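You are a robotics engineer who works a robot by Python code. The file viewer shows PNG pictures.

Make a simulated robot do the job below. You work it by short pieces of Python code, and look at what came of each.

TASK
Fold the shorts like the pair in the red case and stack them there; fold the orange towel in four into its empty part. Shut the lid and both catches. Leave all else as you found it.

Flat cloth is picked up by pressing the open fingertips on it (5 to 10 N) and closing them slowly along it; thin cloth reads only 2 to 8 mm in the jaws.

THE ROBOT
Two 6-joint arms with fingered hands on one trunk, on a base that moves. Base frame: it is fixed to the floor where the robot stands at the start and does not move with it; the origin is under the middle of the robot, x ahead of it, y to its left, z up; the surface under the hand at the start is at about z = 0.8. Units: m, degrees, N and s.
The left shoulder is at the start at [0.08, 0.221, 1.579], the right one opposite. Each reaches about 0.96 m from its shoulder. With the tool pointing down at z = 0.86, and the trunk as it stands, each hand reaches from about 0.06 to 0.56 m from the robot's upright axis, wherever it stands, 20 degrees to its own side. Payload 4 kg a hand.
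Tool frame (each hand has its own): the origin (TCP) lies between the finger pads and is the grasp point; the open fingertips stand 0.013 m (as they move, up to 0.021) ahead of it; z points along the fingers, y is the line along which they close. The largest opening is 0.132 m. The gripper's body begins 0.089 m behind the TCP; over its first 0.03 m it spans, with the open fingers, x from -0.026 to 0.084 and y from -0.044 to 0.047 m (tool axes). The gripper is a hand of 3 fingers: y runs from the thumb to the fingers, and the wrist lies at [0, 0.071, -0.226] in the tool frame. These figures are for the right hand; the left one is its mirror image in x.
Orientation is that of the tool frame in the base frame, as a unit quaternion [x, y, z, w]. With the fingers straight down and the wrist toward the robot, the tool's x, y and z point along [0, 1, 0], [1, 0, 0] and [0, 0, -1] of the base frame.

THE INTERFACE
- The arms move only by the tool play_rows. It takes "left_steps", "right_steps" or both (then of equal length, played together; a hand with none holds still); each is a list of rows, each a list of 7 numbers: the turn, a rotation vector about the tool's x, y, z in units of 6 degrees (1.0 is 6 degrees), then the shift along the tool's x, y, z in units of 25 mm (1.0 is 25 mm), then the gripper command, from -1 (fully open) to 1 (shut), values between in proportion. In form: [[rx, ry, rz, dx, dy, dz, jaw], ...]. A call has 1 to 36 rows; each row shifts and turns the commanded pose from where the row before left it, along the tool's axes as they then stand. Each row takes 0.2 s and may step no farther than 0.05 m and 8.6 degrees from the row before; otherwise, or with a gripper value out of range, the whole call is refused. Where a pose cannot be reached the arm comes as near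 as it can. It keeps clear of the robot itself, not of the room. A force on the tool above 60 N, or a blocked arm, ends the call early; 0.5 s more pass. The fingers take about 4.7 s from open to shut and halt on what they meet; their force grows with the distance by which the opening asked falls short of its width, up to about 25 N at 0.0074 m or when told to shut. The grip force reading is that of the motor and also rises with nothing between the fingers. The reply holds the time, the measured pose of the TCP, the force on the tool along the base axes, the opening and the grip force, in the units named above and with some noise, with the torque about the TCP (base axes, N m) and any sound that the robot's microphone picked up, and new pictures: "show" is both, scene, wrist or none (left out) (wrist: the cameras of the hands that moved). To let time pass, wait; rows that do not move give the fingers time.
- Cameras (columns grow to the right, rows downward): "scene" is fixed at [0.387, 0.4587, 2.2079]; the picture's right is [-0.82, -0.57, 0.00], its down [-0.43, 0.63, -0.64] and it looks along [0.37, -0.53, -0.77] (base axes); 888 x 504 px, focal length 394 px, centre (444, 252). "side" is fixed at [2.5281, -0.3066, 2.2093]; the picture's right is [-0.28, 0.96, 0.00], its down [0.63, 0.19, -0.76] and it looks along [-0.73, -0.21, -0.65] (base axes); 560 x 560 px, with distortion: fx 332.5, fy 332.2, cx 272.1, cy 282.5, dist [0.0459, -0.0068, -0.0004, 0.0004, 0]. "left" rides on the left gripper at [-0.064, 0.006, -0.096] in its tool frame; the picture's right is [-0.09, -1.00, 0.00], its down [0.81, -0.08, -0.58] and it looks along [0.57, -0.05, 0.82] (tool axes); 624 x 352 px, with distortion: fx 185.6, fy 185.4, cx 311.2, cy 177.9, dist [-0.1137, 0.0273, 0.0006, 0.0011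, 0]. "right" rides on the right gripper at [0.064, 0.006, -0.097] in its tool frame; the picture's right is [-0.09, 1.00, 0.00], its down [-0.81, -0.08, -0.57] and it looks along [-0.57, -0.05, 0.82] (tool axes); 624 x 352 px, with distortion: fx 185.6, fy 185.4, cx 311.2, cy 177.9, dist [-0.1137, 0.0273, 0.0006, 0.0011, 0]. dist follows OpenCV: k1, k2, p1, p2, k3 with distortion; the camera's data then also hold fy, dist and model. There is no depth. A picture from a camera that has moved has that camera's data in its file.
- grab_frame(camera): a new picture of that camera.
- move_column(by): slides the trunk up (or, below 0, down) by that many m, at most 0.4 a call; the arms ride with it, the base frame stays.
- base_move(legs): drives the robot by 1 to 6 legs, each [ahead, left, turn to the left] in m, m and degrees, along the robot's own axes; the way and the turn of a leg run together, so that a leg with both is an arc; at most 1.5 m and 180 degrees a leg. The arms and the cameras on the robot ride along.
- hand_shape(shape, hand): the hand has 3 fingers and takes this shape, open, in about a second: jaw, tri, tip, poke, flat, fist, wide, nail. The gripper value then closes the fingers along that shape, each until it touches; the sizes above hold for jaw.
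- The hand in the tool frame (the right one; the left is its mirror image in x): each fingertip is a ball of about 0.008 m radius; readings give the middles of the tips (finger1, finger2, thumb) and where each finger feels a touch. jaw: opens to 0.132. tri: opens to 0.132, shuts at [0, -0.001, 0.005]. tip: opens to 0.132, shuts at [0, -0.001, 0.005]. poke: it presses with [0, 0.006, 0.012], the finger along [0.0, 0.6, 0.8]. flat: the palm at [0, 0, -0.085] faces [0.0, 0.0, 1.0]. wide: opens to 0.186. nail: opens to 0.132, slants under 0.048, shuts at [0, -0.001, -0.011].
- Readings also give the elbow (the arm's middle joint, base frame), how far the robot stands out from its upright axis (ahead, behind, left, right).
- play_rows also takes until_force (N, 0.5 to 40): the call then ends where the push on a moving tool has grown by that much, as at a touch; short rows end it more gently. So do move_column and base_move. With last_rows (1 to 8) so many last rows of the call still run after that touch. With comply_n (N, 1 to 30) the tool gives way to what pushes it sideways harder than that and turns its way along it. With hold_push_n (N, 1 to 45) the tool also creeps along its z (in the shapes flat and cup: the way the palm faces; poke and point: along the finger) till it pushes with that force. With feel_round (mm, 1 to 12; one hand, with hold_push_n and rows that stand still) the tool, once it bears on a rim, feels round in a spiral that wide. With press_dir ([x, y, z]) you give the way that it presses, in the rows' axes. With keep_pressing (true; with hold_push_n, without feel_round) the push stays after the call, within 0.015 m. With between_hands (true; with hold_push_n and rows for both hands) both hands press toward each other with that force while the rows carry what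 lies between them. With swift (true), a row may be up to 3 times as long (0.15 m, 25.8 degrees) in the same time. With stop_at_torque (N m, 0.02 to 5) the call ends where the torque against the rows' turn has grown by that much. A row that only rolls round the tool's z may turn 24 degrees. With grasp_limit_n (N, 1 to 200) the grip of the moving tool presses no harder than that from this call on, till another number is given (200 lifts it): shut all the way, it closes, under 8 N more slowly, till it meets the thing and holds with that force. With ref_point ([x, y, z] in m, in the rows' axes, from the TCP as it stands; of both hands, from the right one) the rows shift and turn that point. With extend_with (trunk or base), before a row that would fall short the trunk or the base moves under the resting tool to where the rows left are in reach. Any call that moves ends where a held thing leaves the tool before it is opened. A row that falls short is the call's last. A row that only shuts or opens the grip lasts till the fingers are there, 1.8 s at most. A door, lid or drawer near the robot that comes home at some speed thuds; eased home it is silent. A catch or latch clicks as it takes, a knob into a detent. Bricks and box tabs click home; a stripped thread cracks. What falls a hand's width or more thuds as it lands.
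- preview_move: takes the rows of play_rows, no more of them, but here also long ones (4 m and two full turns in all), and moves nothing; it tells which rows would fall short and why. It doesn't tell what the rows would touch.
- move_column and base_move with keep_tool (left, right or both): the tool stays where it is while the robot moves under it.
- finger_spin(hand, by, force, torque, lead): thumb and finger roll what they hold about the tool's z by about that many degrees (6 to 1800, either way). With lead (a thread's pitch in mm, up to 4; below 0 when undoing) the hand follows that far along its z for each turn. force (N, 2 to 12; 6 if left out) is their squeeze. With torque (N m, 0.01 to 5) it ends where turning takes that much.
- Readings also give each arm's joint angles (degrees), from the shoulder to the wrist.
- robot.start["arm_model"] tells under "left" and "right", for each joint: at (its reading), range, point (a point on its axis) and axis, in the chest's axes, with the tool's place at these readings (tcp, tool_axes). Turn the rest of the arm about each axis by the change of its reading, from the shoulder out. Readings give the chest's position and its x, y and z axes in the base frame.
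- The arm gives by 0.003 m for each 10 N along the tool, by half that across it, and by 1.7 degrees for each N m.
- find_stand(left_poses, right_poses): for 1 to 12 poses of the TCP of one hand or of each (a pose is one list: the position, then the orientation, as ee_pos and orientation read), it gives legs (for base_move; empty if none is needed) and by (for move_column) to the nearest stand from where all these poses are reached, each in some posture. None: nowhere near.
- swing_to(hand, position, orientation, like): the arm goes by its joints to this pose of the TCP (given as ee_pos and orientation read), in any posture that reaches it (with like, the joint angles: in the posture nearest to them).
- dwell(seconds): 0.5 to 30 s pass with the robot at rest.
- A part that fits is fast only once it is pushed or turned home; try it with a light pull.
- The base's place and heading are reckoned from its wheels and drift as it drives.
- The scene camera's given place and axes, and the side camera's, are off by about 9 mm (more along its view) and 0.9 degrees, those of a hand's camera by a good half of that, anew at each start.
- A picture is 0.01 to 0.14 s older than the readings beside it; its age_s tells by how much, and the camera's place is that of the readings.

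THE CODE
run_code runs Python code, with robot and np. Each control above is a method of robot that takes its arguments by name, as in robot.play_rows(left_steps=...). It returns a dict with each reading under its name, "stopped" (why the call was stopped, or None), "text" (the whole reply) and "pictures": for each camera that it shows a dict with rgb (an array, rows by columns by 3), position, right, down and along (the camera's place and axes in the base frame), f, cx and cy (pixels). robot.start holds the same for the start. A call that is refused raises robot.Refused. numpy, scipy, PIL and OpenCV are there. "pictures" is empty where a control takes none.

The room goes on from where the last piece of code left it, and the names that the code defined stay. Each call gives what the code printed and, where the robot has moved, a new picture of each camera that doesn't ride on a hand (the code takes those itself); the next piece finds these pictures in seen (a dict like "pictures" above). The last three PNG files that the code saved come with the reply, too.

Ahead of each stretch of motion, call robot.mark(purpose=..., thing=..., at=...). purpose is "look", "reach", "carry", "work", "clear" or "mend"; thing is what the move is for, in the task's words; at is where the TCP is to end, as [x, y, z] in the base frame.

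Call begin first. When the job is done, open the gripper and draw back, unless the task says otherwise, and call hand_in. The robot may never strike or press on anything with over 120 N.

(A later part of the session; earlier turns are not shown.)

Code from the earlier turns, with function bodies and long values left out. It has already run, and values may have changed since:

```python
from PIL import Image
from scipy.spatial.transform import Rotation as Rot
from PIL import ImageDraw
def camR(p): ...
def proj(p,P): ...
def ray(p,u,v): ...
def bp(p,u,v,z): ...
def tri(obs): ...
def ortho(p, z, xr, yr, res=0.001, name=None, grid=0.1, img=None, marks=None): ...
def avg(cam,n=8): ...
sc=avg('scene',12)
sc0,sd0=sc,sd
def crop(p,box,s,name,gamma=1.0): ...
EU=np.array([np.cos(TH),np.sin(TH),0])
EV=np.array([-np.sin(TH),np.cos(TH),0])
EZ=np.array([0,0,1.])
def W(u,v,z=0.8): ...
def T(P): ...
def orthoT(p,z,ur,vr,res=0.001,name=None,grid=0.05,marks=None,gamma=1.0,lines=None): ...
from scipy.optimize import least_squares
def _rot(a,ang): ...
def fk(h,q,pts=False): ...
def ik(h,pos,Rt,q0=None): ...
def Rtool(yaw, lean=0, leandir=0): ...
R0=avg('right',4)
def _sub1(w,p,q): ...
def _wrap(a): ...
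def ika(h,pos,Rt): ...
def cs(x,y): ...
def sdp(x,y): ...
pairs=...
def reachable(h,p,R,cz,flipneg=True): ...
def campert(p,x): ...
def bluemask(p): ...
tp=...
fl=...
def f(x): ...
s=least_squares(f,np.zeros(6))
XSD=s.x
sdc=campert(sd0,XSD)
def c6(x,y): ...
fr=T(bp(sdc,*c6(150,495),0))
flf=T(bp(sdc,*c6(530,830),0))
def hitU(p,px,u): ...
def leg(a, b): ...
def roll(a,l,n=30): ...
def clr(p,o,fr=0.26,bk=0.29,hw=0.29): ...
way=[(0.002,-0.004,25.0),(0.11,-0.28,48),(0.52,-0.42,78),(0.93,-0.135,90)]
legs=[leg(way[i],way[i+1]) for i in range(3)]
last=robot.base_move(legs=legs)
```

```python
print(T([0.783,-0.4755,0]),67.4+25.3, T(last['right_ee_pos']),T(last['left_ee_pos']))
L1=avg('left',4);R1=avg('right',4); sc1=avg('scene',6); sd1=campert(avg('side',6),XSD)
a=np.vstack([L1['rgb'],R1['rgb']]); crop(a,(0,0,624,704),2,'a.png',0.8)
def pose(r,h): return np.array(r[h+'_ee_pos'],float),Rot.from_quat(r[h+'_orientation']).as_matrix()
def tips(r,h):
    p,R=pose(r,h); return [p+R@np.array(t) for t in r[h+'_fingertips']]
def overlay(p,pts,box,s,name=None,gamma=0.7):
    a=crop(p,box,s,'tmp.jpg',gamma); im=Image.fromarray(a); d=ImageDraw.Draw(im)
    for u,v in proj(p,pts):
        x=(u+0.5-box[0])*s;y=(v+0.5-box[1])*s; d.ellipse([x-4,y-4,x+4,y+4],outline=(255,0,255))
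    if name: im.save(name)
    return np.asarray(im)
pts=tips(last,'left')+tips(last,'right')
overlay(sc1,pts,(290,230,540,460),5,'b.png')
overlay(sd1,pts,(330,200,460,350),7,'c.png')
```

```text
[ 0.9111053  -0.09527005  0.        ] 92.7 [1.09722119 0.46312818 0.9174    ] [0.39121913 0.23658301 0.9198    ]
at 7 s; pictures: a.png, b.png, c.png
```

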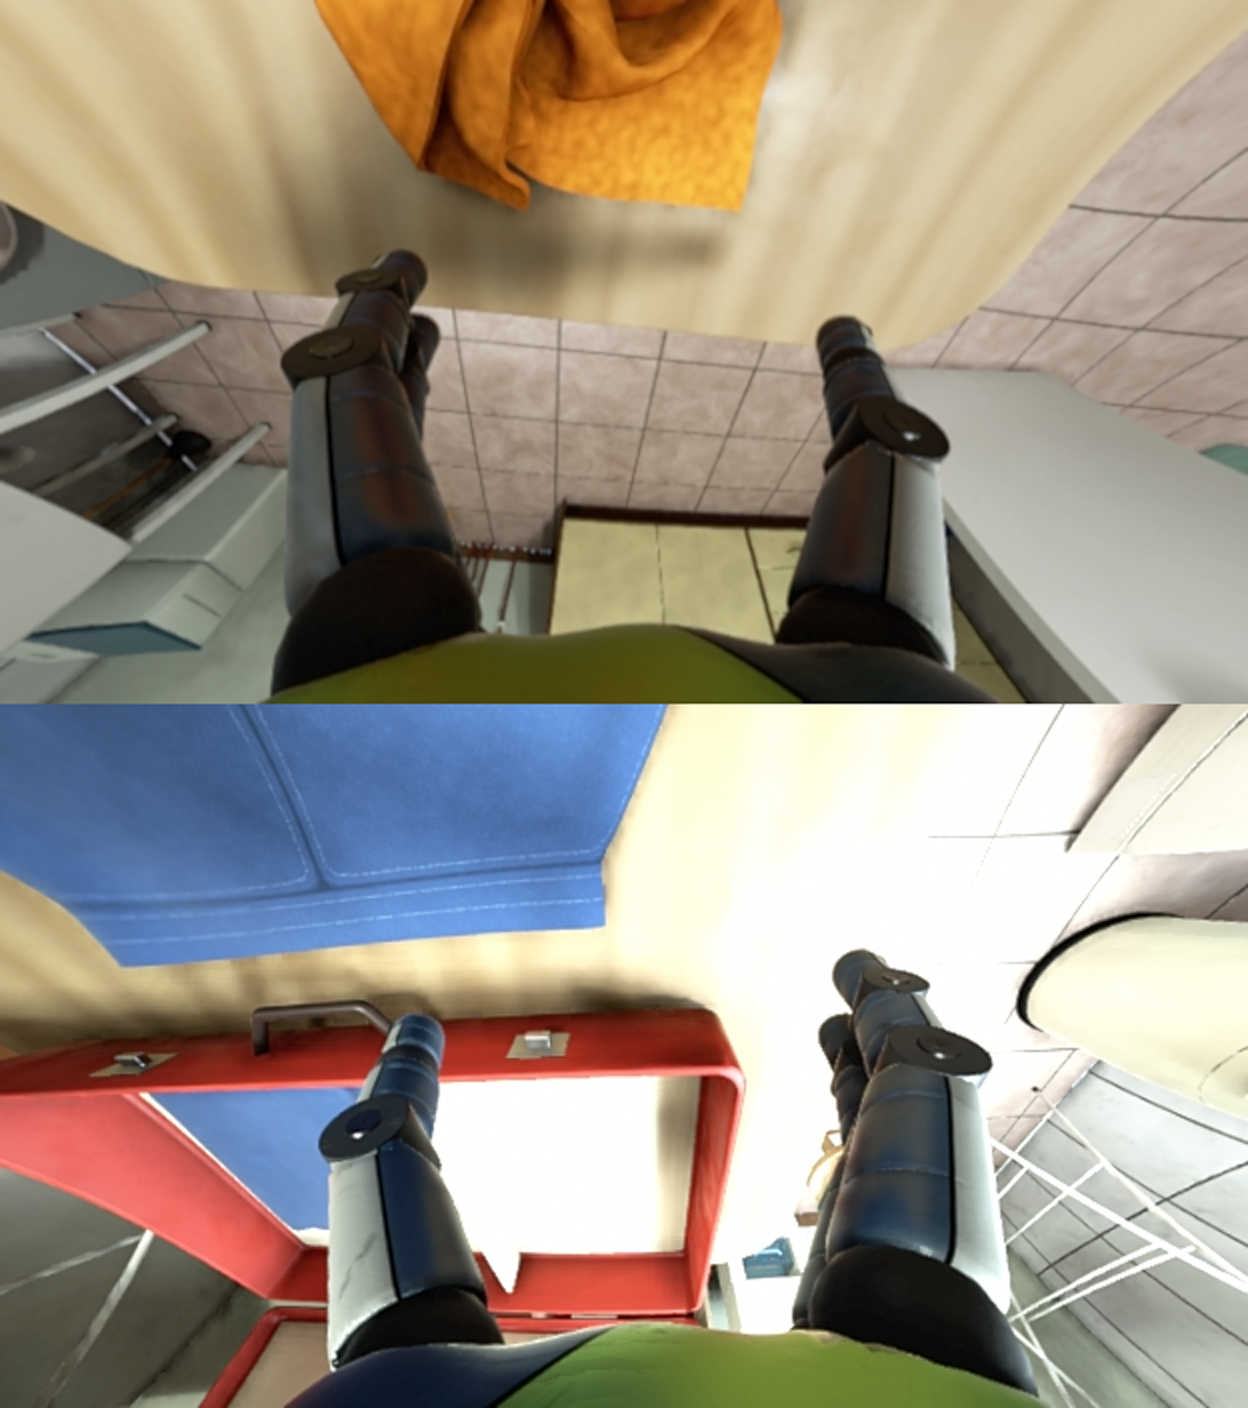

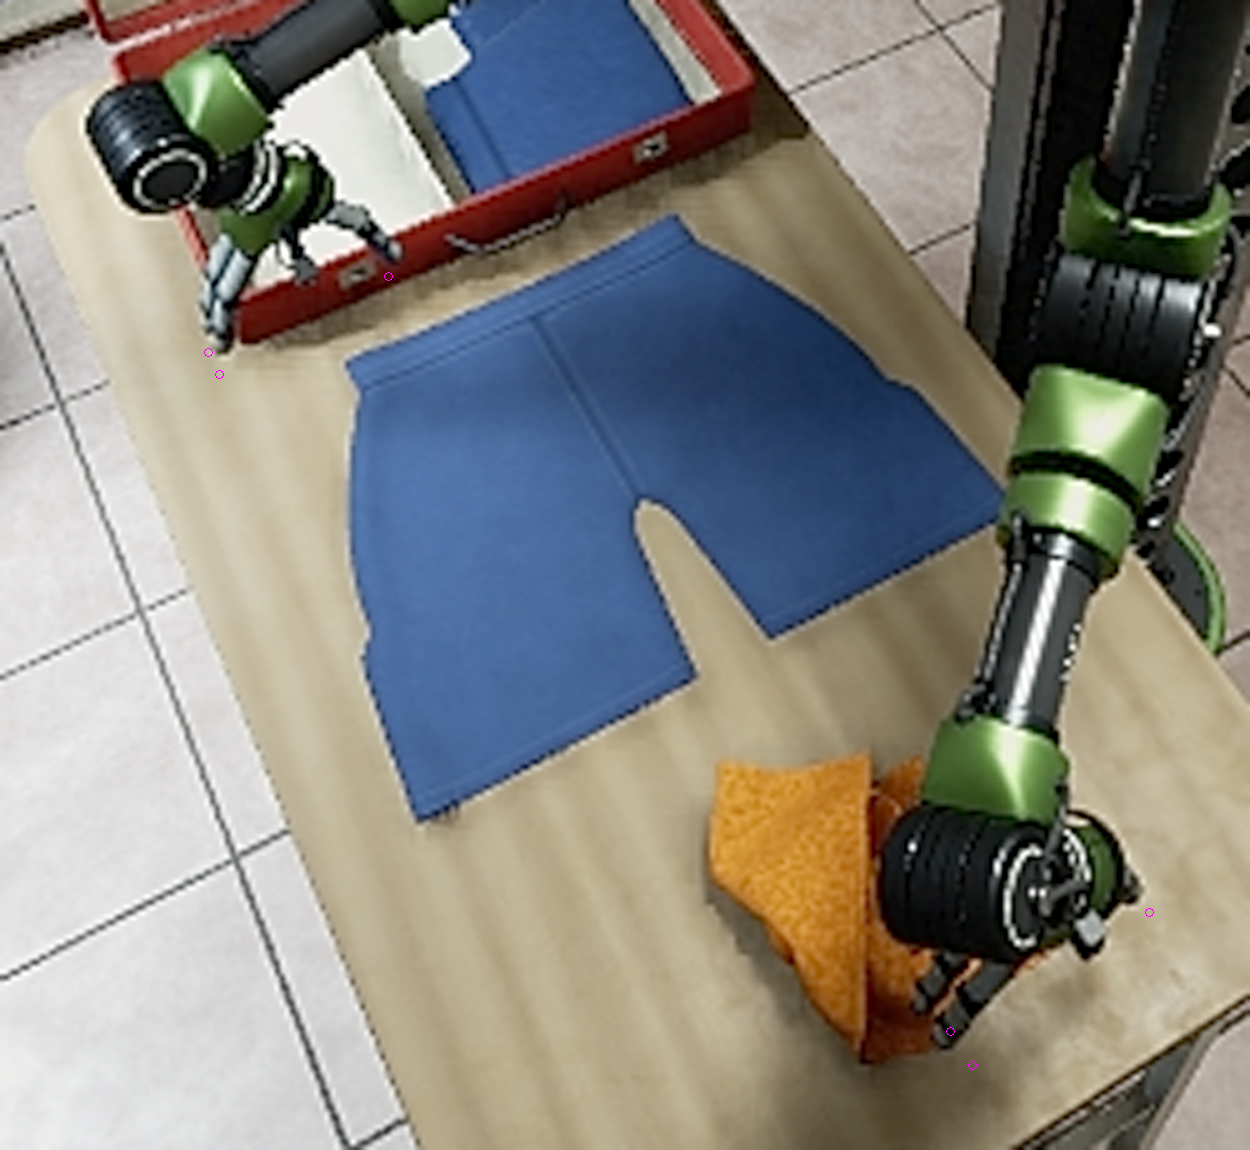

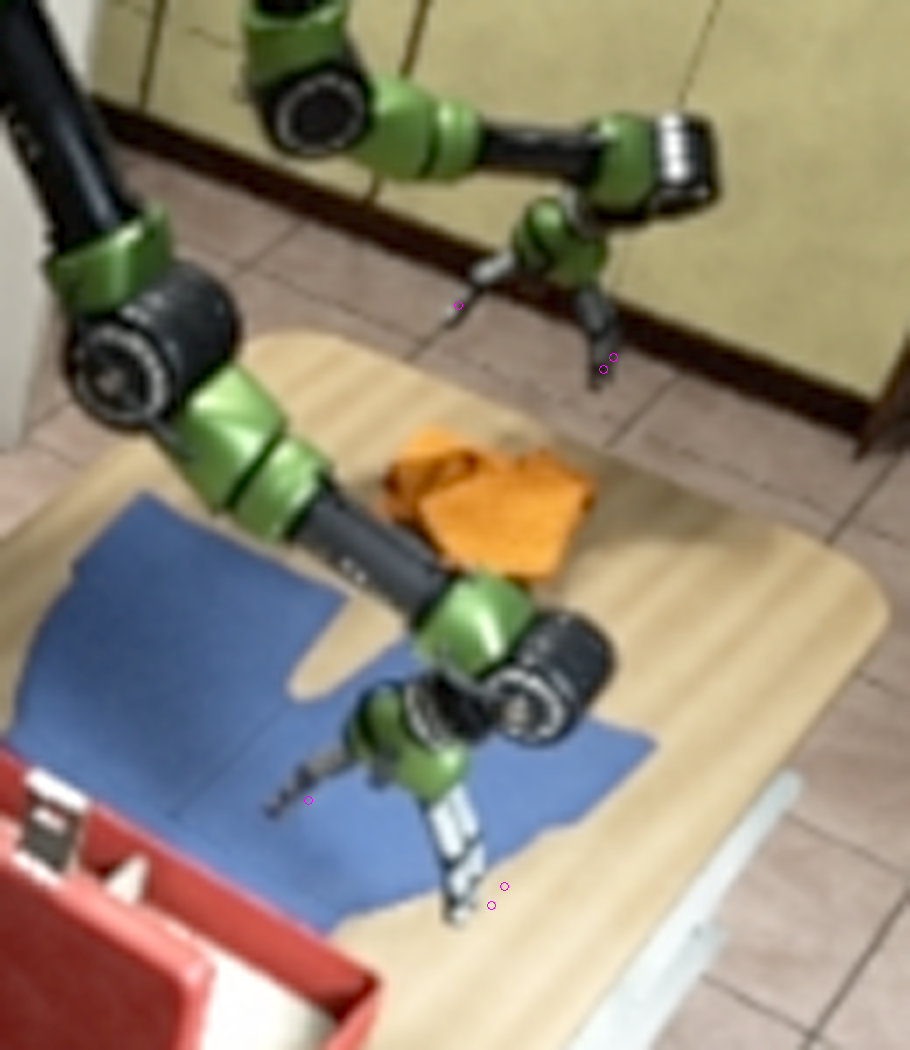

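```python
DR=np.zeros(3)  # drift: world(T) = rot(DR[2]) about C0 of odom(T) + DR[:2]
C0=np.array([0.9,0.2,0])
RT=np.stack([EU,EV,EZ])
def o2t(P,d=None):
    d=DR if d is None else d
    return (_rot(EZ,d[2])@(RT@np.asarray(P,float)-C0))+C0+np.array([d[0],d[1],0])
def o2tR(R,d=None):
    d=DR if d is None else d
    return _rot(EZ,d[2])@RT@R
def t2o(P): return RT.T@(_rot(EZ,-DR[2])@(np.asarray(P,float)-C0-np.array([DR[0],DR[1],0]))+C0)
def t2oR(R): return RT.T@_rot(EZ,-DR[2])@R
HC={'left':np.zeros(6),'right':np.zeros(6)}
def hcam(p,h,d=None,x=None):
    "hand camera picture -> corrected camera in the (scene) world frame"
    x=HC[h] if x is None else x
    R=camR(p); U,_,Vt=np.linalg.svd(R); R=U@Vt
    pos=np.asarray(p['position'])+R.T@x[3:]; R=Rot.from_rotvec(x[:3]).as_matrix()@R
    q=dict(p); q['position']=RT.T@o2t(pos,d); q['right'],q['down'],q['along']=(RT.T@o2tR(R.T,d)).T
    return q
def h2(x,y): return (x/2-0.25,(y%704)/2-0.25)
fe=[('right',R1,h2(605,925),(1.121,0.437)),('right',R1,h2(601,860),(1.082,0.437)),('right',R1,h2(121,966),(1.119,0.12)),('right',R1,h2(322,886),(1.08,0.28)),('left',L1,h2(739,211),(0.43,0.178))]
for z in (0.79,0.80,0.81):
    print(z,[ (T(bp(hcam(p,h),*px,z))[:2]).round(3).tolist() for h,p,px,_ in fe])
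def b5(x,y): return (290+x/5-.4,230+y/5-.4)
tp_=tips(last,'left')+tips(last,'right')
obs={0:b5(925,1000),1:b5(947,1035),2:b5(1130,888),3:b5(221,343),4:b5(209,318),5:b5(392,253)}
for i,px in obs.items(): print(i,T(tp_[i]).round(3),(T(bp(sc1,*px,tp_[i][2]))-T(tp_[i])).round(3))
print(proj(R1,tips(last,'right'))*2+[0,704],proj(L1,tips(last,'left'))*2)
```

```text
0.79 [[1.091, 0.452], [1.055, 0.453], [1.094, 0.112], [1.055, 0.285], [0.412, 0.17]]
0.8 [[1.089, 0.453], [1.054, 0.453], [1.091, 0.128], [1.054, 0.293], [0.414, 0.173]]
0.81 [[1.086, 0.454], [1.053, 0.454], [1.088, 0.143], [1.053, 0.301], [0.416, 0.176]]
0 [0.399 0.311 0.914] [0.023 0.004 0.   ]
1 [0.376 0.311 0.915] [ 0.022  0.004 -0.   ]
2 [0.394 0.162 0.916] [0.018 0.002 0.   ]
3 [1.082 0.537 0.912] [ 0.026 -0.011  0.   ]
4 [1.106 0.538 0.912] [ 0.029 -0.012 -0.   ]
5 [1.101 0.388 0.913] [ 0.02  -0.012 -0.   ]
[[ 859.28837546  991.00094027]
 [ 841.10173267 1055.63348801]
 [ 405.15527909 1061.06252895]] [[390.59642433 288.01956132]
 [403.72301698 351.28229863]
 [839.52032593 357.41681464]]
at 7 s; pictures: none, as the robot has not moved
```

```python
def f(d):
    r=[]
    for h,p,px,w in fe: r+=list(T(bp(hcam(p,h,d),*px,0.803))[:2]-np.array(w))
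    for i,px in obs.items(): r+=list(0.7*(T(bp(sc1,*px,tp_[i][2]))-o2t(tp_[i],d))[:2])
    return r
s=least_squares(f,np.zeros(3)); DR=s.x; print(DR[:2],np.degrees(DR[2]),np.round(s.fun,3))
def chest(r):
    p=o2t(r['chest position']); R=o2tR(np.array(r['chest axes']).T); return p,R
def cur(h,r=None):
    p,R=pose(last if r is None else r,h); return o2t(p),o2tR(R)
print(chest(last),cur('left'),cur('right'))
def jawv(o): return float(np.clip(1-o/0.066,-1,1))
def follow(h,poses,cp,cR,q0):
    "continuous joint path; returns list of (q,margin)"
    out=[]; q=None if q0 is None else np.array(q0,float)
    for p,R in poses:
        s=ika(h,cR.T@(p-cp),cR.T@R)
        if not s: out.append((None,-99)); continue
        if q is None: b=max([a for a in s if a[0][5]<0],key=lambda a:a[1])
        else: b=min(s,key=lambda a:np.abs(a[0]-q).sum())
        q=b[0]; out.append(b)
    return out
def arc(p0,p1,H,yaw0,yaw1,lean1,n=16,ld=90,lean0=0):
    o=[]
    for t in np.linspace(0,1,n+1):
        s=(1-np.cos(np.pi*t))/2
        p=np.array(p0)*(1-s)+np.array(p1)*s+EZ*H*np.sin(np.pi*t)
        o.append((p,Rtool(yaw0+(yaw1-yaw0)*s,lean0+(lean1-lean0)*t,ld)))
    return o
cp,cR=chest(last)
for back in (0,0.05,0.1):
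  for cz in (1.53,1.5,1.47,1.44,1.4):
    row=[]
    for lean in (20,35,50):
        c=cp+np.array([0,-back,cz-cp[2]])
        a=follow('left',arc((0.8,0.515,0.815),(0.8,0.045,0.825),0.19,180,180,lean),c,cR,None)
        b=follow('right',arc((1.03,0.445,0.815),(1.03,0.115,0.825),0.13,-23,15,lean),c,cR,None)
        row.append((lean,round(min(m for q,m in a)),round(min(m for q,m in b))))
    print(back,cz,row)
print(robot.preview_move(right_steps=[[0,0,-5,1,0,0,0]])['text'])
```

```text
[ 0.02196474 -0.00943995] -1.401863106848287 [-0.005  0.002  0.     0.003 -0.008 -0.002 -0.002  0.002  0.006 -0.002
 -0.001  0.001 -0.002  0.    -0.002 -0.001 -0.003  0.002 -0.     0.002
 -0.005  0.002]
(array([ 0.9283981 , -0.09905793,  1.5786    ]), array([[-0.02309314, -0.99975671,  0.00188387],
       [ 0.99975671, -0.02309314,  0.0048817 ],
       [-0.0048    ,  0.002     ,  1.        ]])) (array([0.41423114, 0.23957928, 0.9198    ]), array([[-0.99969525, -0.02466281, -0.00107483],
       [-0.02465793,  0.99968653, -0.00434014],
       [ 0.00118154, -0.00431231, -0.99999   ]])) (array([1.12556425, 0.44878452, 0.9174    ]), array([[-0.99973756, -0.02270731, -0.00302994],
       [-0.02269269,  0.99973109, -0.00477432],
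       [ 0.00313754, -0.00470431, -0.99998401]]))
0 1.53 [(20, -99, 25), (35, -99, 21), (50, -99, -11)]
0 1.5 [(20, 5, 19), (35, 1, 19), (50, -7, -11)]
0 1.47 [(20, 4, 14), (35, 1, 14), (50, -3, -11)]
0 1.44 [(20, -1, 10), (35, -2, 9), (50, -4, -11)]
0 1.4 [(20, -7, 4), (35, -8, 2), (50, -8, -11)]
0.05 1.53 [(20, -99, 29), (35, -99, 27), (50, -99, 24)]
0.05 1.5 [(20, -99, 24), (35, -99, 22), (50, -99, 4)]
0.05 1.47 [(20, -99, 19), (35, -99, 17), (50, -99, 16)]
0.05 1.44 [(20, 3, 14), (35, -4, 12), (50, -48, 13)]
0.05 1.4 [(20, -3, 8), (35, -4, 6), (50, -4, 6)]
0.1 1.53 [(20, -99, -99), (35, -99, -99), (50, -99, -99)]
0.1 1.5 [(20, -99, 28), (35, -99, 27), (50, -99, 27)]
0.1 1.47 [(20, -99, 24), (35, -99, 22), (50, -99, 22)]
0.1 1.44 [(20, -99, 19), (35, -99, 17), (50, -99, 17)]
0.1 1.4 [(20, -99, 14), (35, -99, 11), (50, -99, 10)]
every row is in reach
right fingertips at the last pose, as now bent (base frame): [[1.143, 0.03, 0.914], [1.167, 0.033, 0.914], [1.174, -0.117, 0.916]]
at 7 s; pictures: scene, side
```

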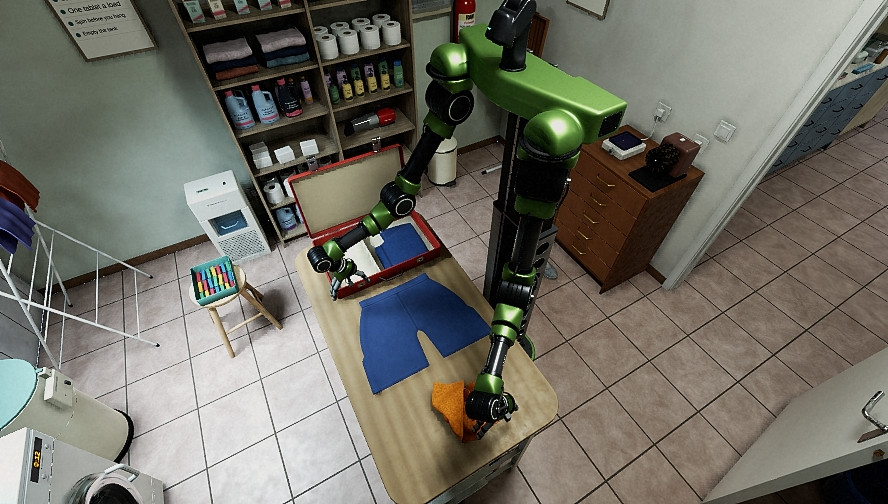

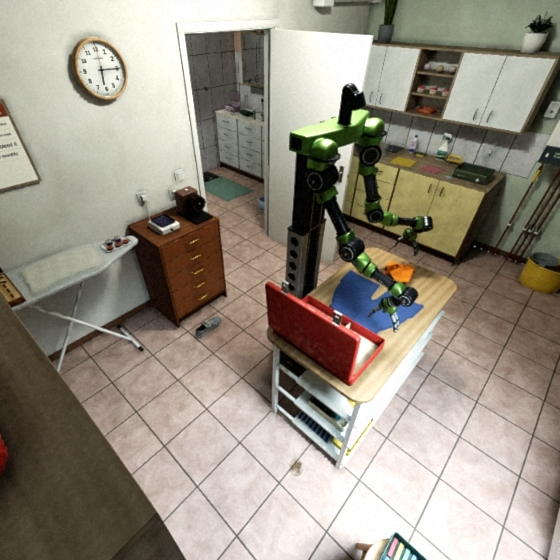

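```python
from scipy.spatial.transform import Slerp
from scipy.interpolate import PchipInterpolator
JAW={'left':0.132,'right':0.132}
def torows(h,seq,start=None):
    p,R=cur(h) if start is None else start; rows=[]
    for p1,R1_,o in seq:
        d=R.T@(np.asarray(p1)-p)/0.025; w=np.degrees(Rot.from_matrix(R.T@R1_).as_rotvec())/6
        rows.append([float(a) for a in w]+[float(a) for a in d]+[jawv(o)]); p,R=np.asarray(p1,float),R1_
    return rows
def path(h,wps,n,ts=None,ease=True,start=None):
    "wps: (pos,R or None,opening or None); smooth path from the present pose"
    p0,R0_=cur(h) if start is None else start[:2]
    P=[p0];Rs=[R0_];O=[JAW[h] if start is None else start[2]]
    for p,R,o in wps:
        P.append(np.array(p,float)); Rs.append(Rs[-1] if R is None else R); O.append(O[-1] if o is None else o)
    if ts is None:
        d=[max(np.linalg.norm(P[i+1]-P[i]),0.3*Rot.from_matrix(Rs[i].T@Rs[i+1]).magnitude(),1e-3) for i in range(len(wps))]
        ts=np.cumsum(d)/np.sum(d)
    ts=np.r_[0,ts]; t=np.linspace(0,1,n+1)[1:]
    if ease: t=0.5*t+0.5*(1-np.cos(np.pi*t))/2
    t=np.clip(t,0,ts[-1])
    pp=PchipInterpolator(ts,np.array(P))(t); RR=Slerp(ts,Rot.from_matrix(np.array(Rs)))(t).as_matrix(); oo=np.interp(t,ts,O)
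    return list(zip(pp,RR,oo))
def status(r=None):
    r=last if r is None else r
    s='t=%s stopped=%s\n'%(r.get('time'),r.get('stopped'))
    for h in ('left','right'):
        p,R=cur(h,r); s+='%s T%s y%s z%s F%s open %.4f gf %s q%s\n'%(h,p.round(4),R[:,1].round(2),R[:,2].round(2),(RT@np.array(r[h+'_force'])).round(1),r[h+'_opening'],r[h+'_gripper_force'],r[h+'_joint angles'])
    known=('time','left_ee','right_ee','left_ori','right_ori','left_force:','right_force:','left_ft','right_ft','left_open','right_open','left_grip','right_grip','left_shape','right_shape','left_fingertips','right_fingertips','left_joint','right_joint','left_elbow','right_elbow','trunk travel','robot x','stands out','chest')
    s+='\n'.join(l for l in r['text'].split('\n') if not l.startswith(known))
    print(s)
def mk(purpose,thing,p): robot.mark(purpose=purpose,thing=thing,at=[float(a) for a in t2o(p)])
def args(L,Rr):
    a={}
    if L is not None: a['left_steps']=torows('left',L)
    if Rr is not None: a['right_steps']=torows('right',Rr)
    return a
def check(L=None,Rr=None,pv=True):
    cp,cR=chest(last)
    for h,s in (('left',L),('right',Rr)):
        if s is None: continue
        f_=follow(h,[(p,R) for p,R,o in s],cp,cR,last[h+'_joint angles']); rows=np.array(torows(h,s))
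        qs=np.array([q for q,m in f_ if q is not None])
        print(h,'margin',[round(m) for q,m in f_],'maxstep mm %.0f deg %.1f'%(np.linalg.norm(rows[:,3:6],axis=1).max()*25,np.linalg.norm(rows[:,:3],axis=1).max()*6),'dq',np.abs(np.diff(qs,axis=0)).max().round() if len(qs)>1 else 0,'qend',qs[-1].round() if len(qs) else None)
    if pv: print('\n'.join(l for l in robot.preview_move(**args(L,Rr))['text'].split('\n') if 'fingertips at' not in l))
def go(L=None,Rr=None,quiet=False,**kw):
    global last
    last=robot.play_rows(**args(L,Rr),**kw)
    if L is not None: JAW['left']=L[-1][2]
    if Rr is not None: JAW['right']=Rr[-1][2]
    if not quiet or last['stopped']: status()
    return last
OP=0.056
pL=np.array([0.774,0.519,0.943]); pR=np.array([1.057,0.434,0.943])
L=path('left',[((0.6,0.42,0.955),Rtool(140),0.09),(pL,Rtool(182),OP)],16)
Rr=path('right',[(pR,Rtool(-23),OP)],16)
Rr=path('right',[(pR,Rtool(-23),OP)],20); L=path('left',[((0.6,0.42,0.955),Rtool(140),0.09),(pL,Rtool(182),OP)],20)
check(L,Rr)
```

```text
left margin [-1, -4, -6, -8, -10, -11, -11, -10, -8, -6, -2, 2, 6, 11, 16, 20, 24, 28, 32, 34] maxstep mm 29 deg 5.8 dq 10.0 qend [ -1.  29.   0.  50.  41. -81.  84.]
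right margin [0, 0, 0, 0, 1, 2, 3, 5, 7, 10, 13, 17, 20, 24, 28, 31, 35, 38, 40, 42] maxstep mm 5 deg 7.3 dq 7.0 qend [ -2.   7.   0.  82.  37. -73. 110.]
left hand would fall short: row 1, 2, 3, 4, 5, 6, 7, 8, 9, 10, 11, 12, 13, 14, 15, 16, 17, 18, 19 (row 1: joint 5 at its end (1 is at the shoulder); short by 0.008 m and 1.0 degrees; another posture of the arm reaches the last pose; with extend_with the robot looks for a place from which the rows are in reach)
at 7 s; pictures: scene, side
```

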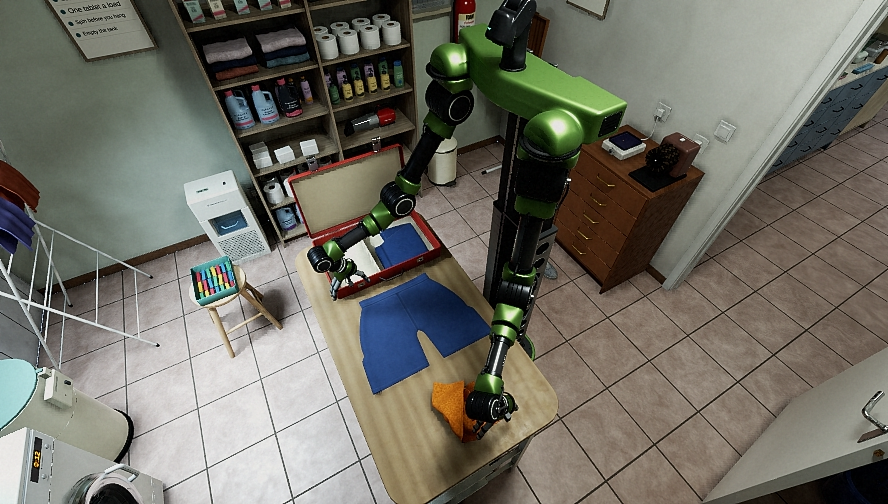

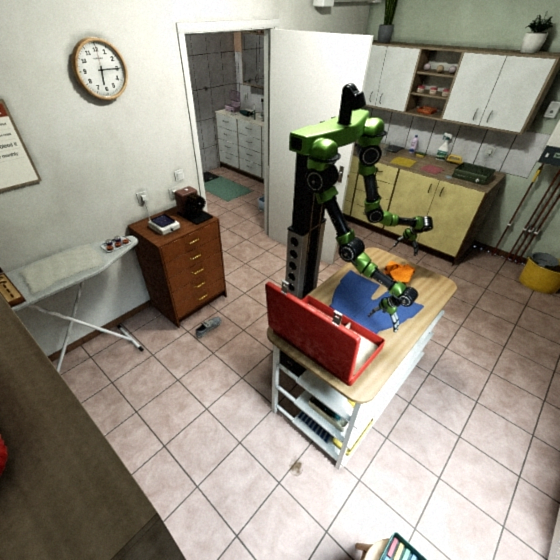

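```python
L=path('left',[((0.6,0.43,0.955),Rtool(138,16,120),0.09),(pL,Rtool(182),OP)],19)
Rr=path('right',[((1.09,0.445,0.935),Rtool(35,5,90),0.09),(pR,Rtool(-23),OP)],19)
check(L,Rr)
```

```text
left margin [-1, -3, -4, -6, -6, -6, -4, -2, 2, 6, 8, 11, 15, 19, 22, 26, 29, 32, 34] maxstep mm 32 deg 6.6 dq 10.0 qend [ -1.  29.   0.  50.  41. -81.  84.]
right margin [0, 0, 0, 0, 1, 2, 4, 7, 10, 14, 17, 21, 24, 28, 32, 35, 38, 40, 42] maxstep mm 5 deg 7.7 dq 7.0 qend [ -2.   7.   0.  82.  37. -73. 110.]
left hand would fall short: row 1, 2, 3, 4, 5, 6, 7, 8, 9, 10, 11, 12, 13, 14, 15, 16, 17, 18, 19 (row 1: joint 5 at its end (1 is at the shoulder); short by 0.008 m and 1.0 degrees; another posture of the arm reaches the last pose; with extend_with the robot looks for a place from which the rows are in reach)
at 7 s; pictures: scene, side
```

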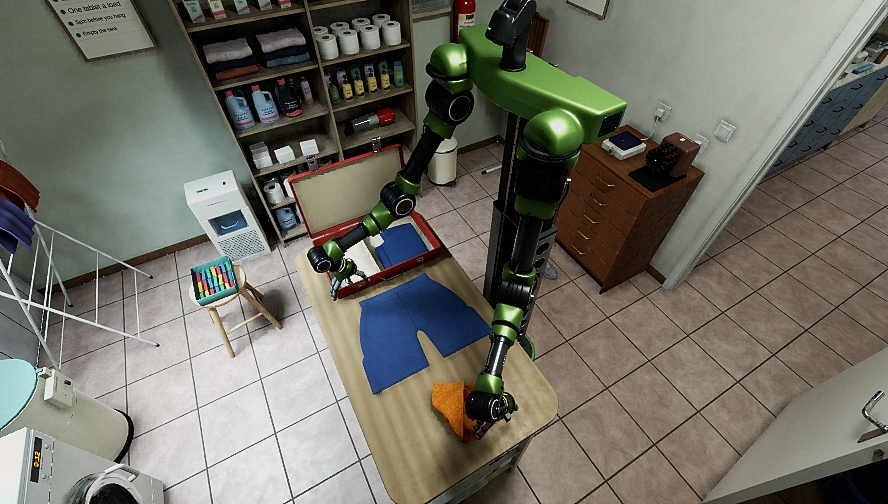

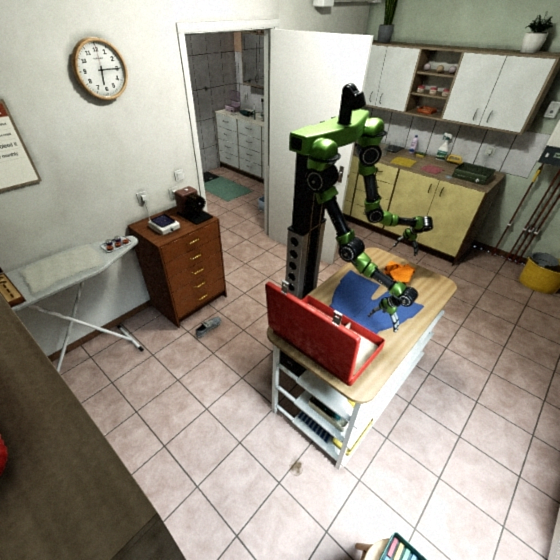

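```python
def fkT(h,q,ch=None):
    cp,cR=chest(last) if ch is None else ch
    p,R=fk(h,q); U,_,Vt=np.linalg.svd(cR@R); return cp+cR@p,U@Vt
def ikT(h,p,R,q0=None,ch=None):
    cp,cR=chest(last) if ch is None else ch
    s=ika(h,cR.T@(np.asarray(p)-cp),cR.T@R)
    if not s: return None,-99
    q0=np.array(last[h+'_joint angles'] if q0 is None else q0)
    ok=[a for a in s if a[1]>-3] or s
    return min(ok,key=lambda a:np.abs(a[0]-q0).sum())
def jpath(h,wps,n,ts=None,ease=True):
    p0,R0_=cur(h); Q=[np.array(last[h+'_joint angles'],float)]; O=[JAW[h]]
    pf,Rf=fkT(h,Q[0]); e=p0-pf; ew=Rot.from_matrix(R0_@Rf.T).as_rotvec()
    for p,R,o in wps:
        q,m=ikT(h,p,R,Q[-1]); assert q is not None,('no ik',p); Q.append(q); O.append(O[-1] if o is None else o)
    if ts is None:
        d=[np.abs(Q[i+1]-Q[i]).max()+1 for i in range(len(wps))]; ts=np.cumsum(d)/np.sum(d)
    ts=np.r_[0,ts]; t=np.linspace(0,1,n+1)[1:]
    if ease: t=0.5*t+0.5*(1-np.cos(np.pi*t))/2
    t=np.clip(t,0,ts[-1]); qq=PchipInterpolator(ts,np.array(Q))(t); out=[]
    for ti,q in zip(t,qq):
        p,R=fkT(h,q); k=max(0,1-ti/ts[1]); out.append((p+k*e,Rot.from_rotvec(k*ew).as_matrix()@R,float(np.interp(ti,ts,O))))
    out[-1]=(np.array(wps[-1][0],float),wps[-1][1],O[-1])
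    return out
L=jpath('left',[(pL,Rtool(182),OP)],18); Rr=jpath('right',[(pR,Rtool(-23),OP)],18)
print(np.array([p for p,R,o in L]).round(3)[::2]); print(np.array([p for p,R,o in Rr]).round(3)[::2])
check(L,Rr)
```

```text
[[0.416 0.256 0.918]
 [0.424 0.301 0.914]
 [0.442 0.354 0.913]
 [0.474 0.41  0.914]
 [0.519 0.458 0.917]
 [0.577 0.492 0.921]
 [0.64  0.512 0.926]
 [0.702 0.52  0.932]
 [0.754 0.52  0.94 ]]
[[1.126 0.453 0.915]
 [1.127 0.462 0.911]
 [1.127 0.47  0.909]
 [1.126 0.474 0.909]
 [1.121 0.472 0.912]
 [1.111 0.464 0.917]
 [1.097 0.454 0.923]
 [1.079 0.444 0.931]
 [1.063 0.437 0.939]]
left margin [2, 3, 5, 6, 8, 11, 13, 15, 18, 20, 22, 25, 27, 29, 30, 32, 33, 34] maxstep mm 34 deg 7.4 dq 9.0 qend [ -1.  29.   0.  50.  41. -81.  84.]
right margin [2, 3, 5, 7, 10, 12, 15, 18, 21, 24, 27, 30, 33, 35, 37, 39, 41, 42] maxstep mm 11 deg 8.6 dq 8.0 qend [ -2.   7.   0.  82.  37. -73. 110.]
every row is in reach
at 7 s; pictures: scene, side
```

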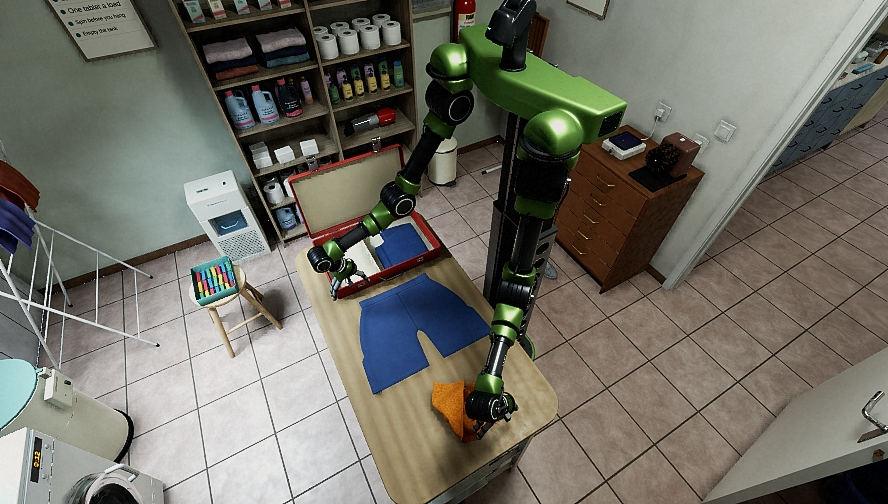

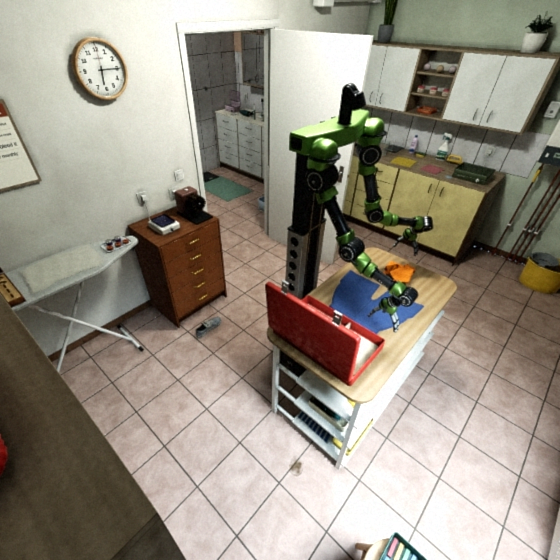

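```python
L=jpath('left',[(pL,Rtool(182),OP)],19); Rr=jpath('right',[(pR,Rtool(-23),OP)],19)
mk('reach','the shorts',pL-[0,0,0.08])
go(L,Rr)
L2=avg('left',3);R2=avg('right',3); st2=last
last=robot.move_column(by=-0.08); status(); print(last['chest position'],last['left_fingertips'],last['right_fingertips'])
L3=avg('left',3);R3=avg('right',3); st3=last
a=np.hstack([np.vstack([L2['rgb'],R2['rgb']]),np.vstack([L3['rgb'],R3['rgb']])]); 
crop(a,(0,0,624,704),2,'a.png',0.9); crop(a,(624,0,1248,704),2,'b.png',0.9)
```

```text
t=11.8 stopped=None
left T[0.7722 0.5172 0.9443] y[-1.   -0.04 -0.  ] z[ 0.  0. -1.] F[-0.7  0.1  0.3] open 0.0563 gf 0.0 q[-1.1, 28.5, 0.0, 51.6, 40.8, -81.0, 84.8]
right T[1.056  0.4317 0.9446] y[ 0.92 -0.39  0.  ] z[ 0. -0. -1.] F[ 0.4 -0.2 -0.1] open 0.0553 gf 0.1 q[-1.8, 6.8, 0.0, 83.1, 36.9, -73.3, 110.5]
left joints allow a turn about the tool's z of: [40.0, -70.0]
right joints allow a turn about the tool's z of: [50.0, -80.0]
t=13.4 stopped=None
left T[0.7725 0.5166 0.8649] y[-1.   -0.04 -0.  ] z[ 0.  0. -1.] F[-0.5 -0.9 -0.2] open 0.0563 gf 0.0 q[-1.2, 28.5, 0.0, 51.8, 40.8, -81.1, 85.0]
right T[1.0554 0.4308 0.865 ] y[ 0.92 -0.39  0.  ] z[ 0. -0. -1.] F[-0.  -0.2  0.3] open 0.0556 gf 0.1 q[-1.9, 6.7, 0.0, 83.2, 36.9, -73.4, 110.5]

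[0.7827, -0.4736, 1.4986] [[-0.0122, 0.0356, 0.0055], [0.012, 0.0354, 0.0052], [-0.0001, -0.037, 0.0036]] [[0.0116, 0.0358, 0.0039], [-0.0129, 0.0347, 0.005], [0.0001, -0.0373, 0.0044]]
at 13 s; pictures: scene, side, a.png, b.png
```

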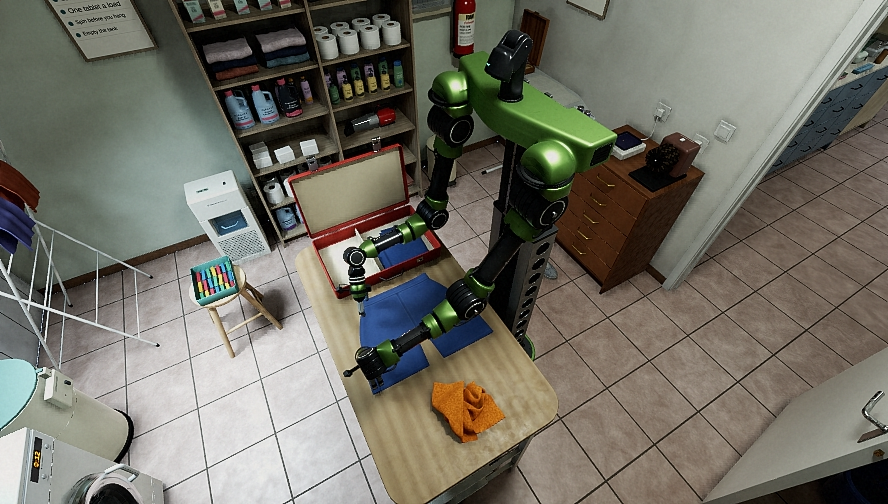

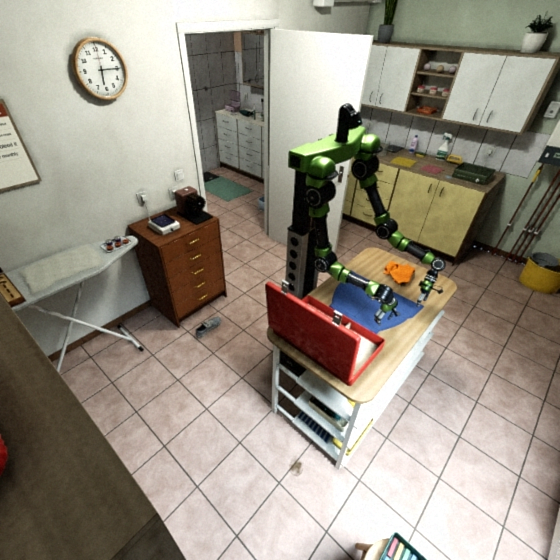

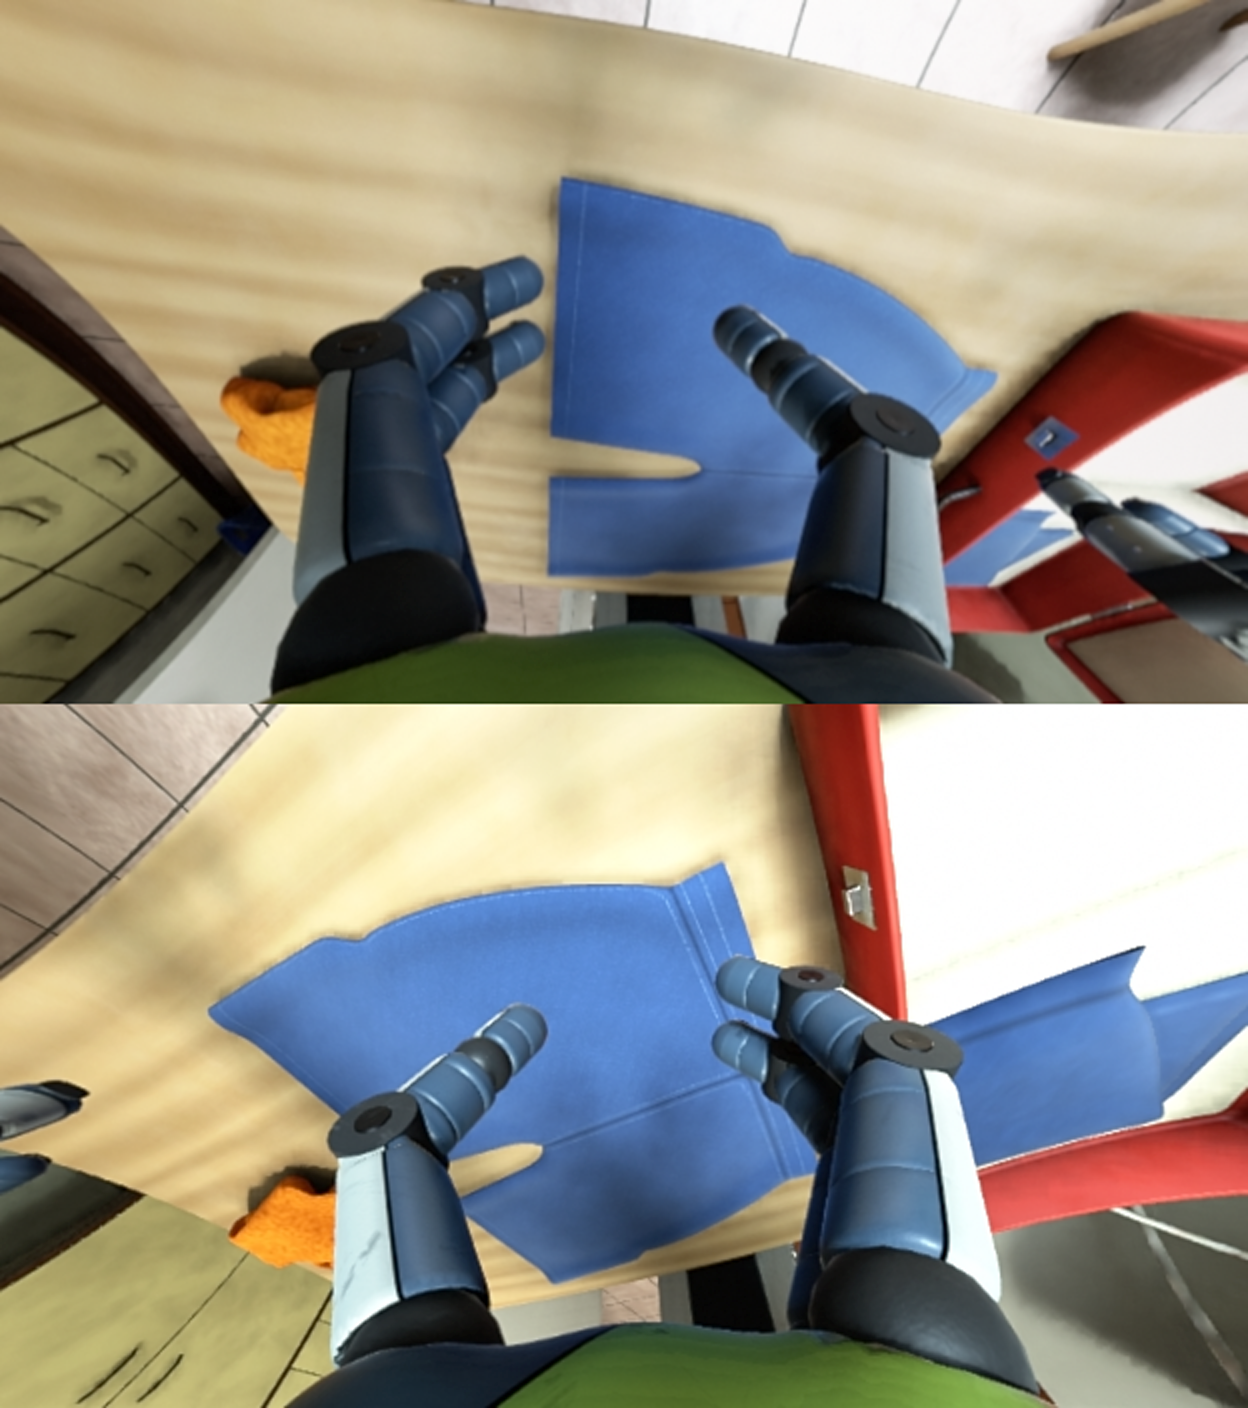

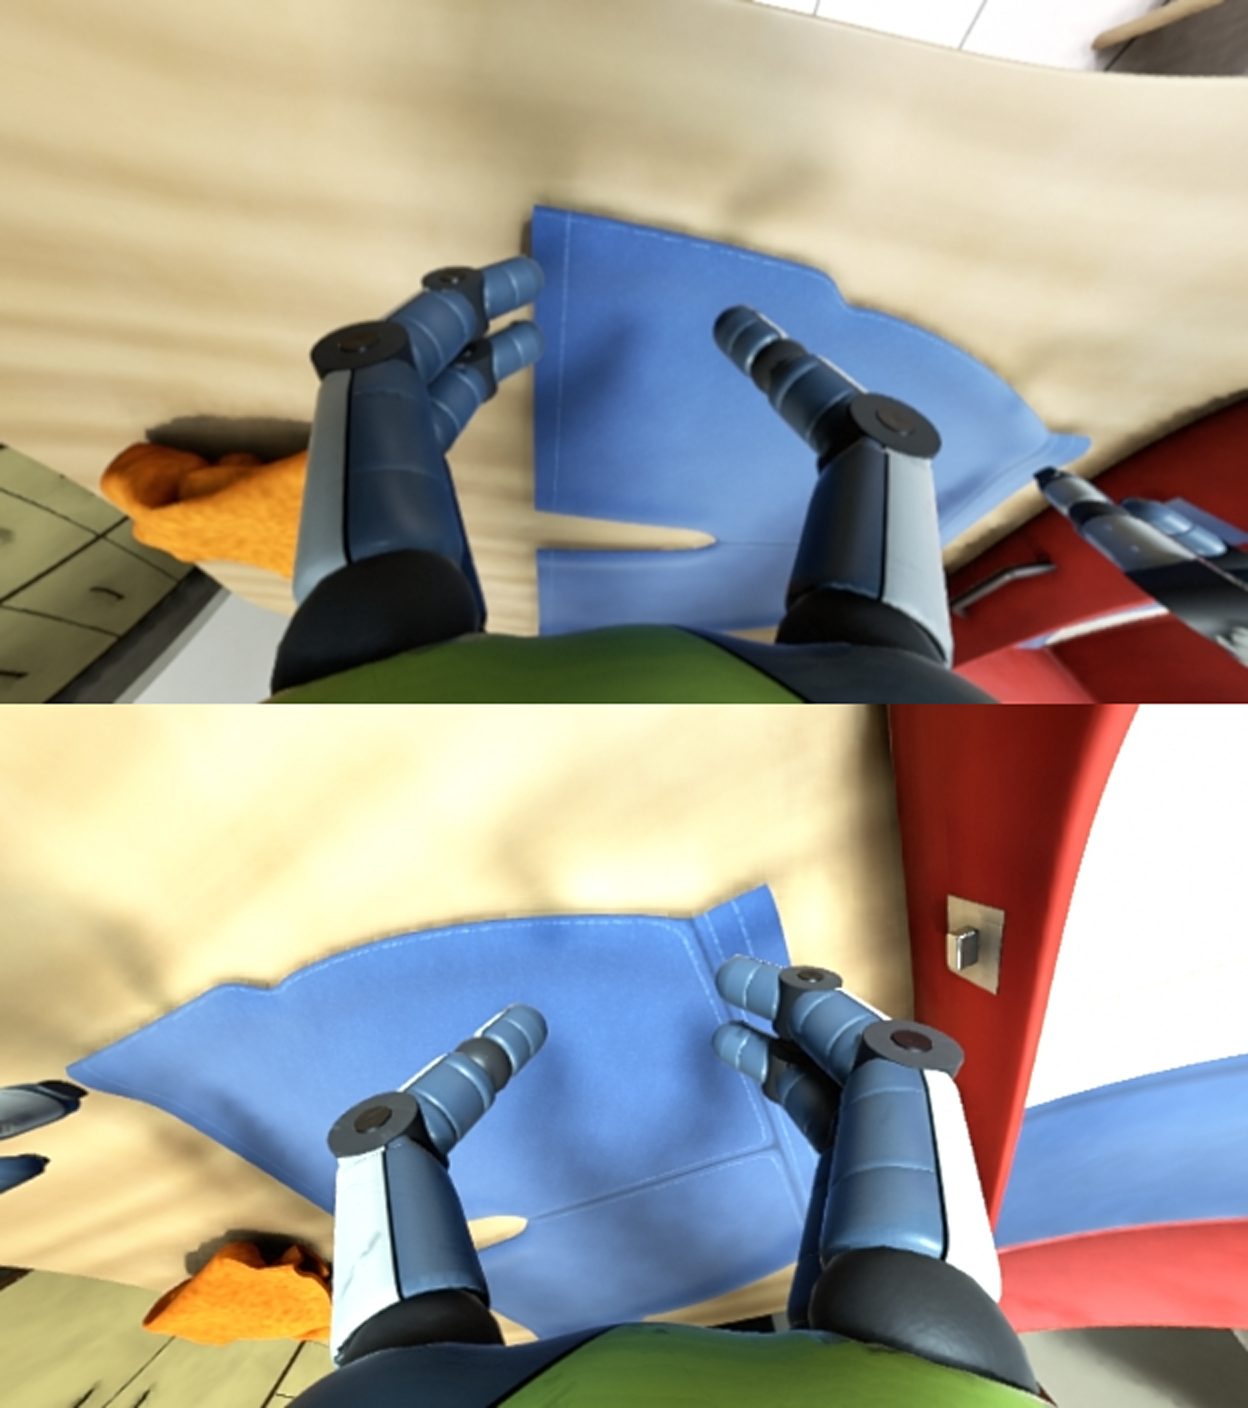

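```python
F0=dict(A=(0.727,0.54),B=(1.121,0.437),C=(1.082,0.437),D=(0.726,0.312),E=(0.724,0.251),F=(0.723,0.024),G=(1.119,0.12),H=(0.881,0.281),I=(1.08,0.28),K=(0.43,0.178))
views=[('left',L2,1,dict(A=(562,177),B=(997,374),D=(551,435),E=(550,477),F=(548,574),H=(700,468))),
('right',R2,1,dict(A=(208,1012),B=(722,862),C=(673,887),E=(462,1197),F=(555,1283),H=(543,1152))),
('left',L3,1,dict(A=(534,205),B=(1090,438),D=(534,510),E=(537,548),H=(716,541))),
('right',R3,1,dict(A=(66,1070),B=(766,884),C=(693,917),H=(528,1224),I=(776,1148))),
('right',R1,1,dict(B=(605,925),C=(601,860),G=(121,966),I=(322,886))),
('left',L1,1,dict(K=(739,211))),
('right',R0,0,dict(F=(803,1033)))]
keys=list(F0); scpx={k:proj(sc0,W(*v,0.8))[0] for k,v in F0.items()}
def f(x):
    d=x[:3]; hc={'left':x[3:9],'right':x[9:15]}; xs=x[15:21]; zt=x[21]; P={k:x[22+3*i:25+3*i] for i,k in enumerate(keys)}
    r=[]; s_=campert(sc0,xs)
    for h,p,dr,o in views:
        q=hcam(p,h,d*dr,hc[h])
        for k,px in o.items(): r+=list((proj(q,RT.T@P[k])[0]-np.array(h2(*px)))/0.8)
    for k in keys: r+=list((proj(s_,RT.T@P[k])[0]-scpx[k])/0.5); r.append((P[k][2]-zt)/0.002)
    for i,px in obs.items(): r+=list((proj(s_,RT.T@o2t(tp_[i],d))[0]-np.array(px))/1.0)
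    for h in hc: r+=list(hc[h][:3]/0.007)+list(hc[h][3:]/0.004)
    r+=list(xs[:3]/0.012)+list(xs[3:]/0.008)
    return np.array(r)
x0=np.r_[DR,np.zeros(18),0.803,np.array([list(F0[k])+[0.803] for k in keys]).ravel()]
s=least_squares(f,x0,x_scale=0.01); x=s.x
print('rms',np.sqrt(np.mean(s.fun**2)),'drift',x[:2],np.degrees(x[2]),'zt',x[21])
for n,a in (('L',x[3:9]),('R',x[9:15]),('S',x[15:21])): print(n,np.degrees(a[:3]).round(2),a[3:].round(4))
FP={k:x[22+3*i:25+3*i] for i,k in enumerate(keys)}
for k in keys: print(k,FP[k].round(4))
DR=x[:3].copy(); HC={'left':x[3:9].copy(),'right':x[9:15].copy()}; XSC=x[15:21].copy()
def scam(n=4): return campert(avg('scene',n),XSC)
def tipsT(h,r=None): return [o2t(t) for t in tips(last if r is None else r,h)]
status()
a=orthoT(hcam(L3,'left'),x[21],(0.68,0.92),(0.40,0.6),0.0004,marks=tipsT('left'),grid=0.02)
b=orthoT(hcam(R3,'right'),x[21],(0.94,1.18),(0.32,0.52),0.0004,marks=tipsT('right'),grid=0.02)
Image.fromarray(np.hstack([a[:595],b[:595]])).save('a.png')
orthoT(hcam(R2,'right'),0.815,(1.15,1.55),(-0.05,0.4),0.0005,'b.png')
```

```text
rms 0.7972649795154829 drift [ 0.01987873 -0.01034399] -1.1733470836615052 zt 0.8004686032570522
L [ 0.01  0.11 -0.11] [-0.0015  0.0027  0.0017]
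R [0.54 0.07 0.13] [-0.0028  0.0022  0.0026]
S [-0.01  0.08 -0.03] [ 0.0006 -0.0023  0.0018]
A [0.7277 0.5364 0.802 ]
B [1.1176 0.4356 0.802 ]
C [1.0854 0.4356 0.7988]
D [0.7255 0.3096 0.7996]
E [0.727  0.243  0.7955]
F [0.7214 0.0225 0.8024]
G [1.1141 0.1153 0.8037]
H [0.8796 0.2773 0.7996]
I [1.0805 0.2765 0.8007]
K [0.4297 0.1742 0.8005]
t=13.4 stopped=None
left T[0.7691 0.5151 0.8649] y[-1.   -0.04 -0.  ] z[ 0.  0. -1.] F[-0.5 -0.9 -0.2] open 0.0563 gf 0.0 q[-1.2, 28.5, 0.0, 51.8, 40.8, -81.1, 85.0]
right T[1.0524 0.4305 0.865 ] y[ 0.92 -0.39  0.  ] z[ 0. -0. -1.] F[-0.  -0.2  0.3] open 0.0556 gf 0.1 q[-1.9, 6.7, 0.0, 83.2, 36.9, -73.4, 110.5]
at 13 s; pictures: a.png, b.png
```

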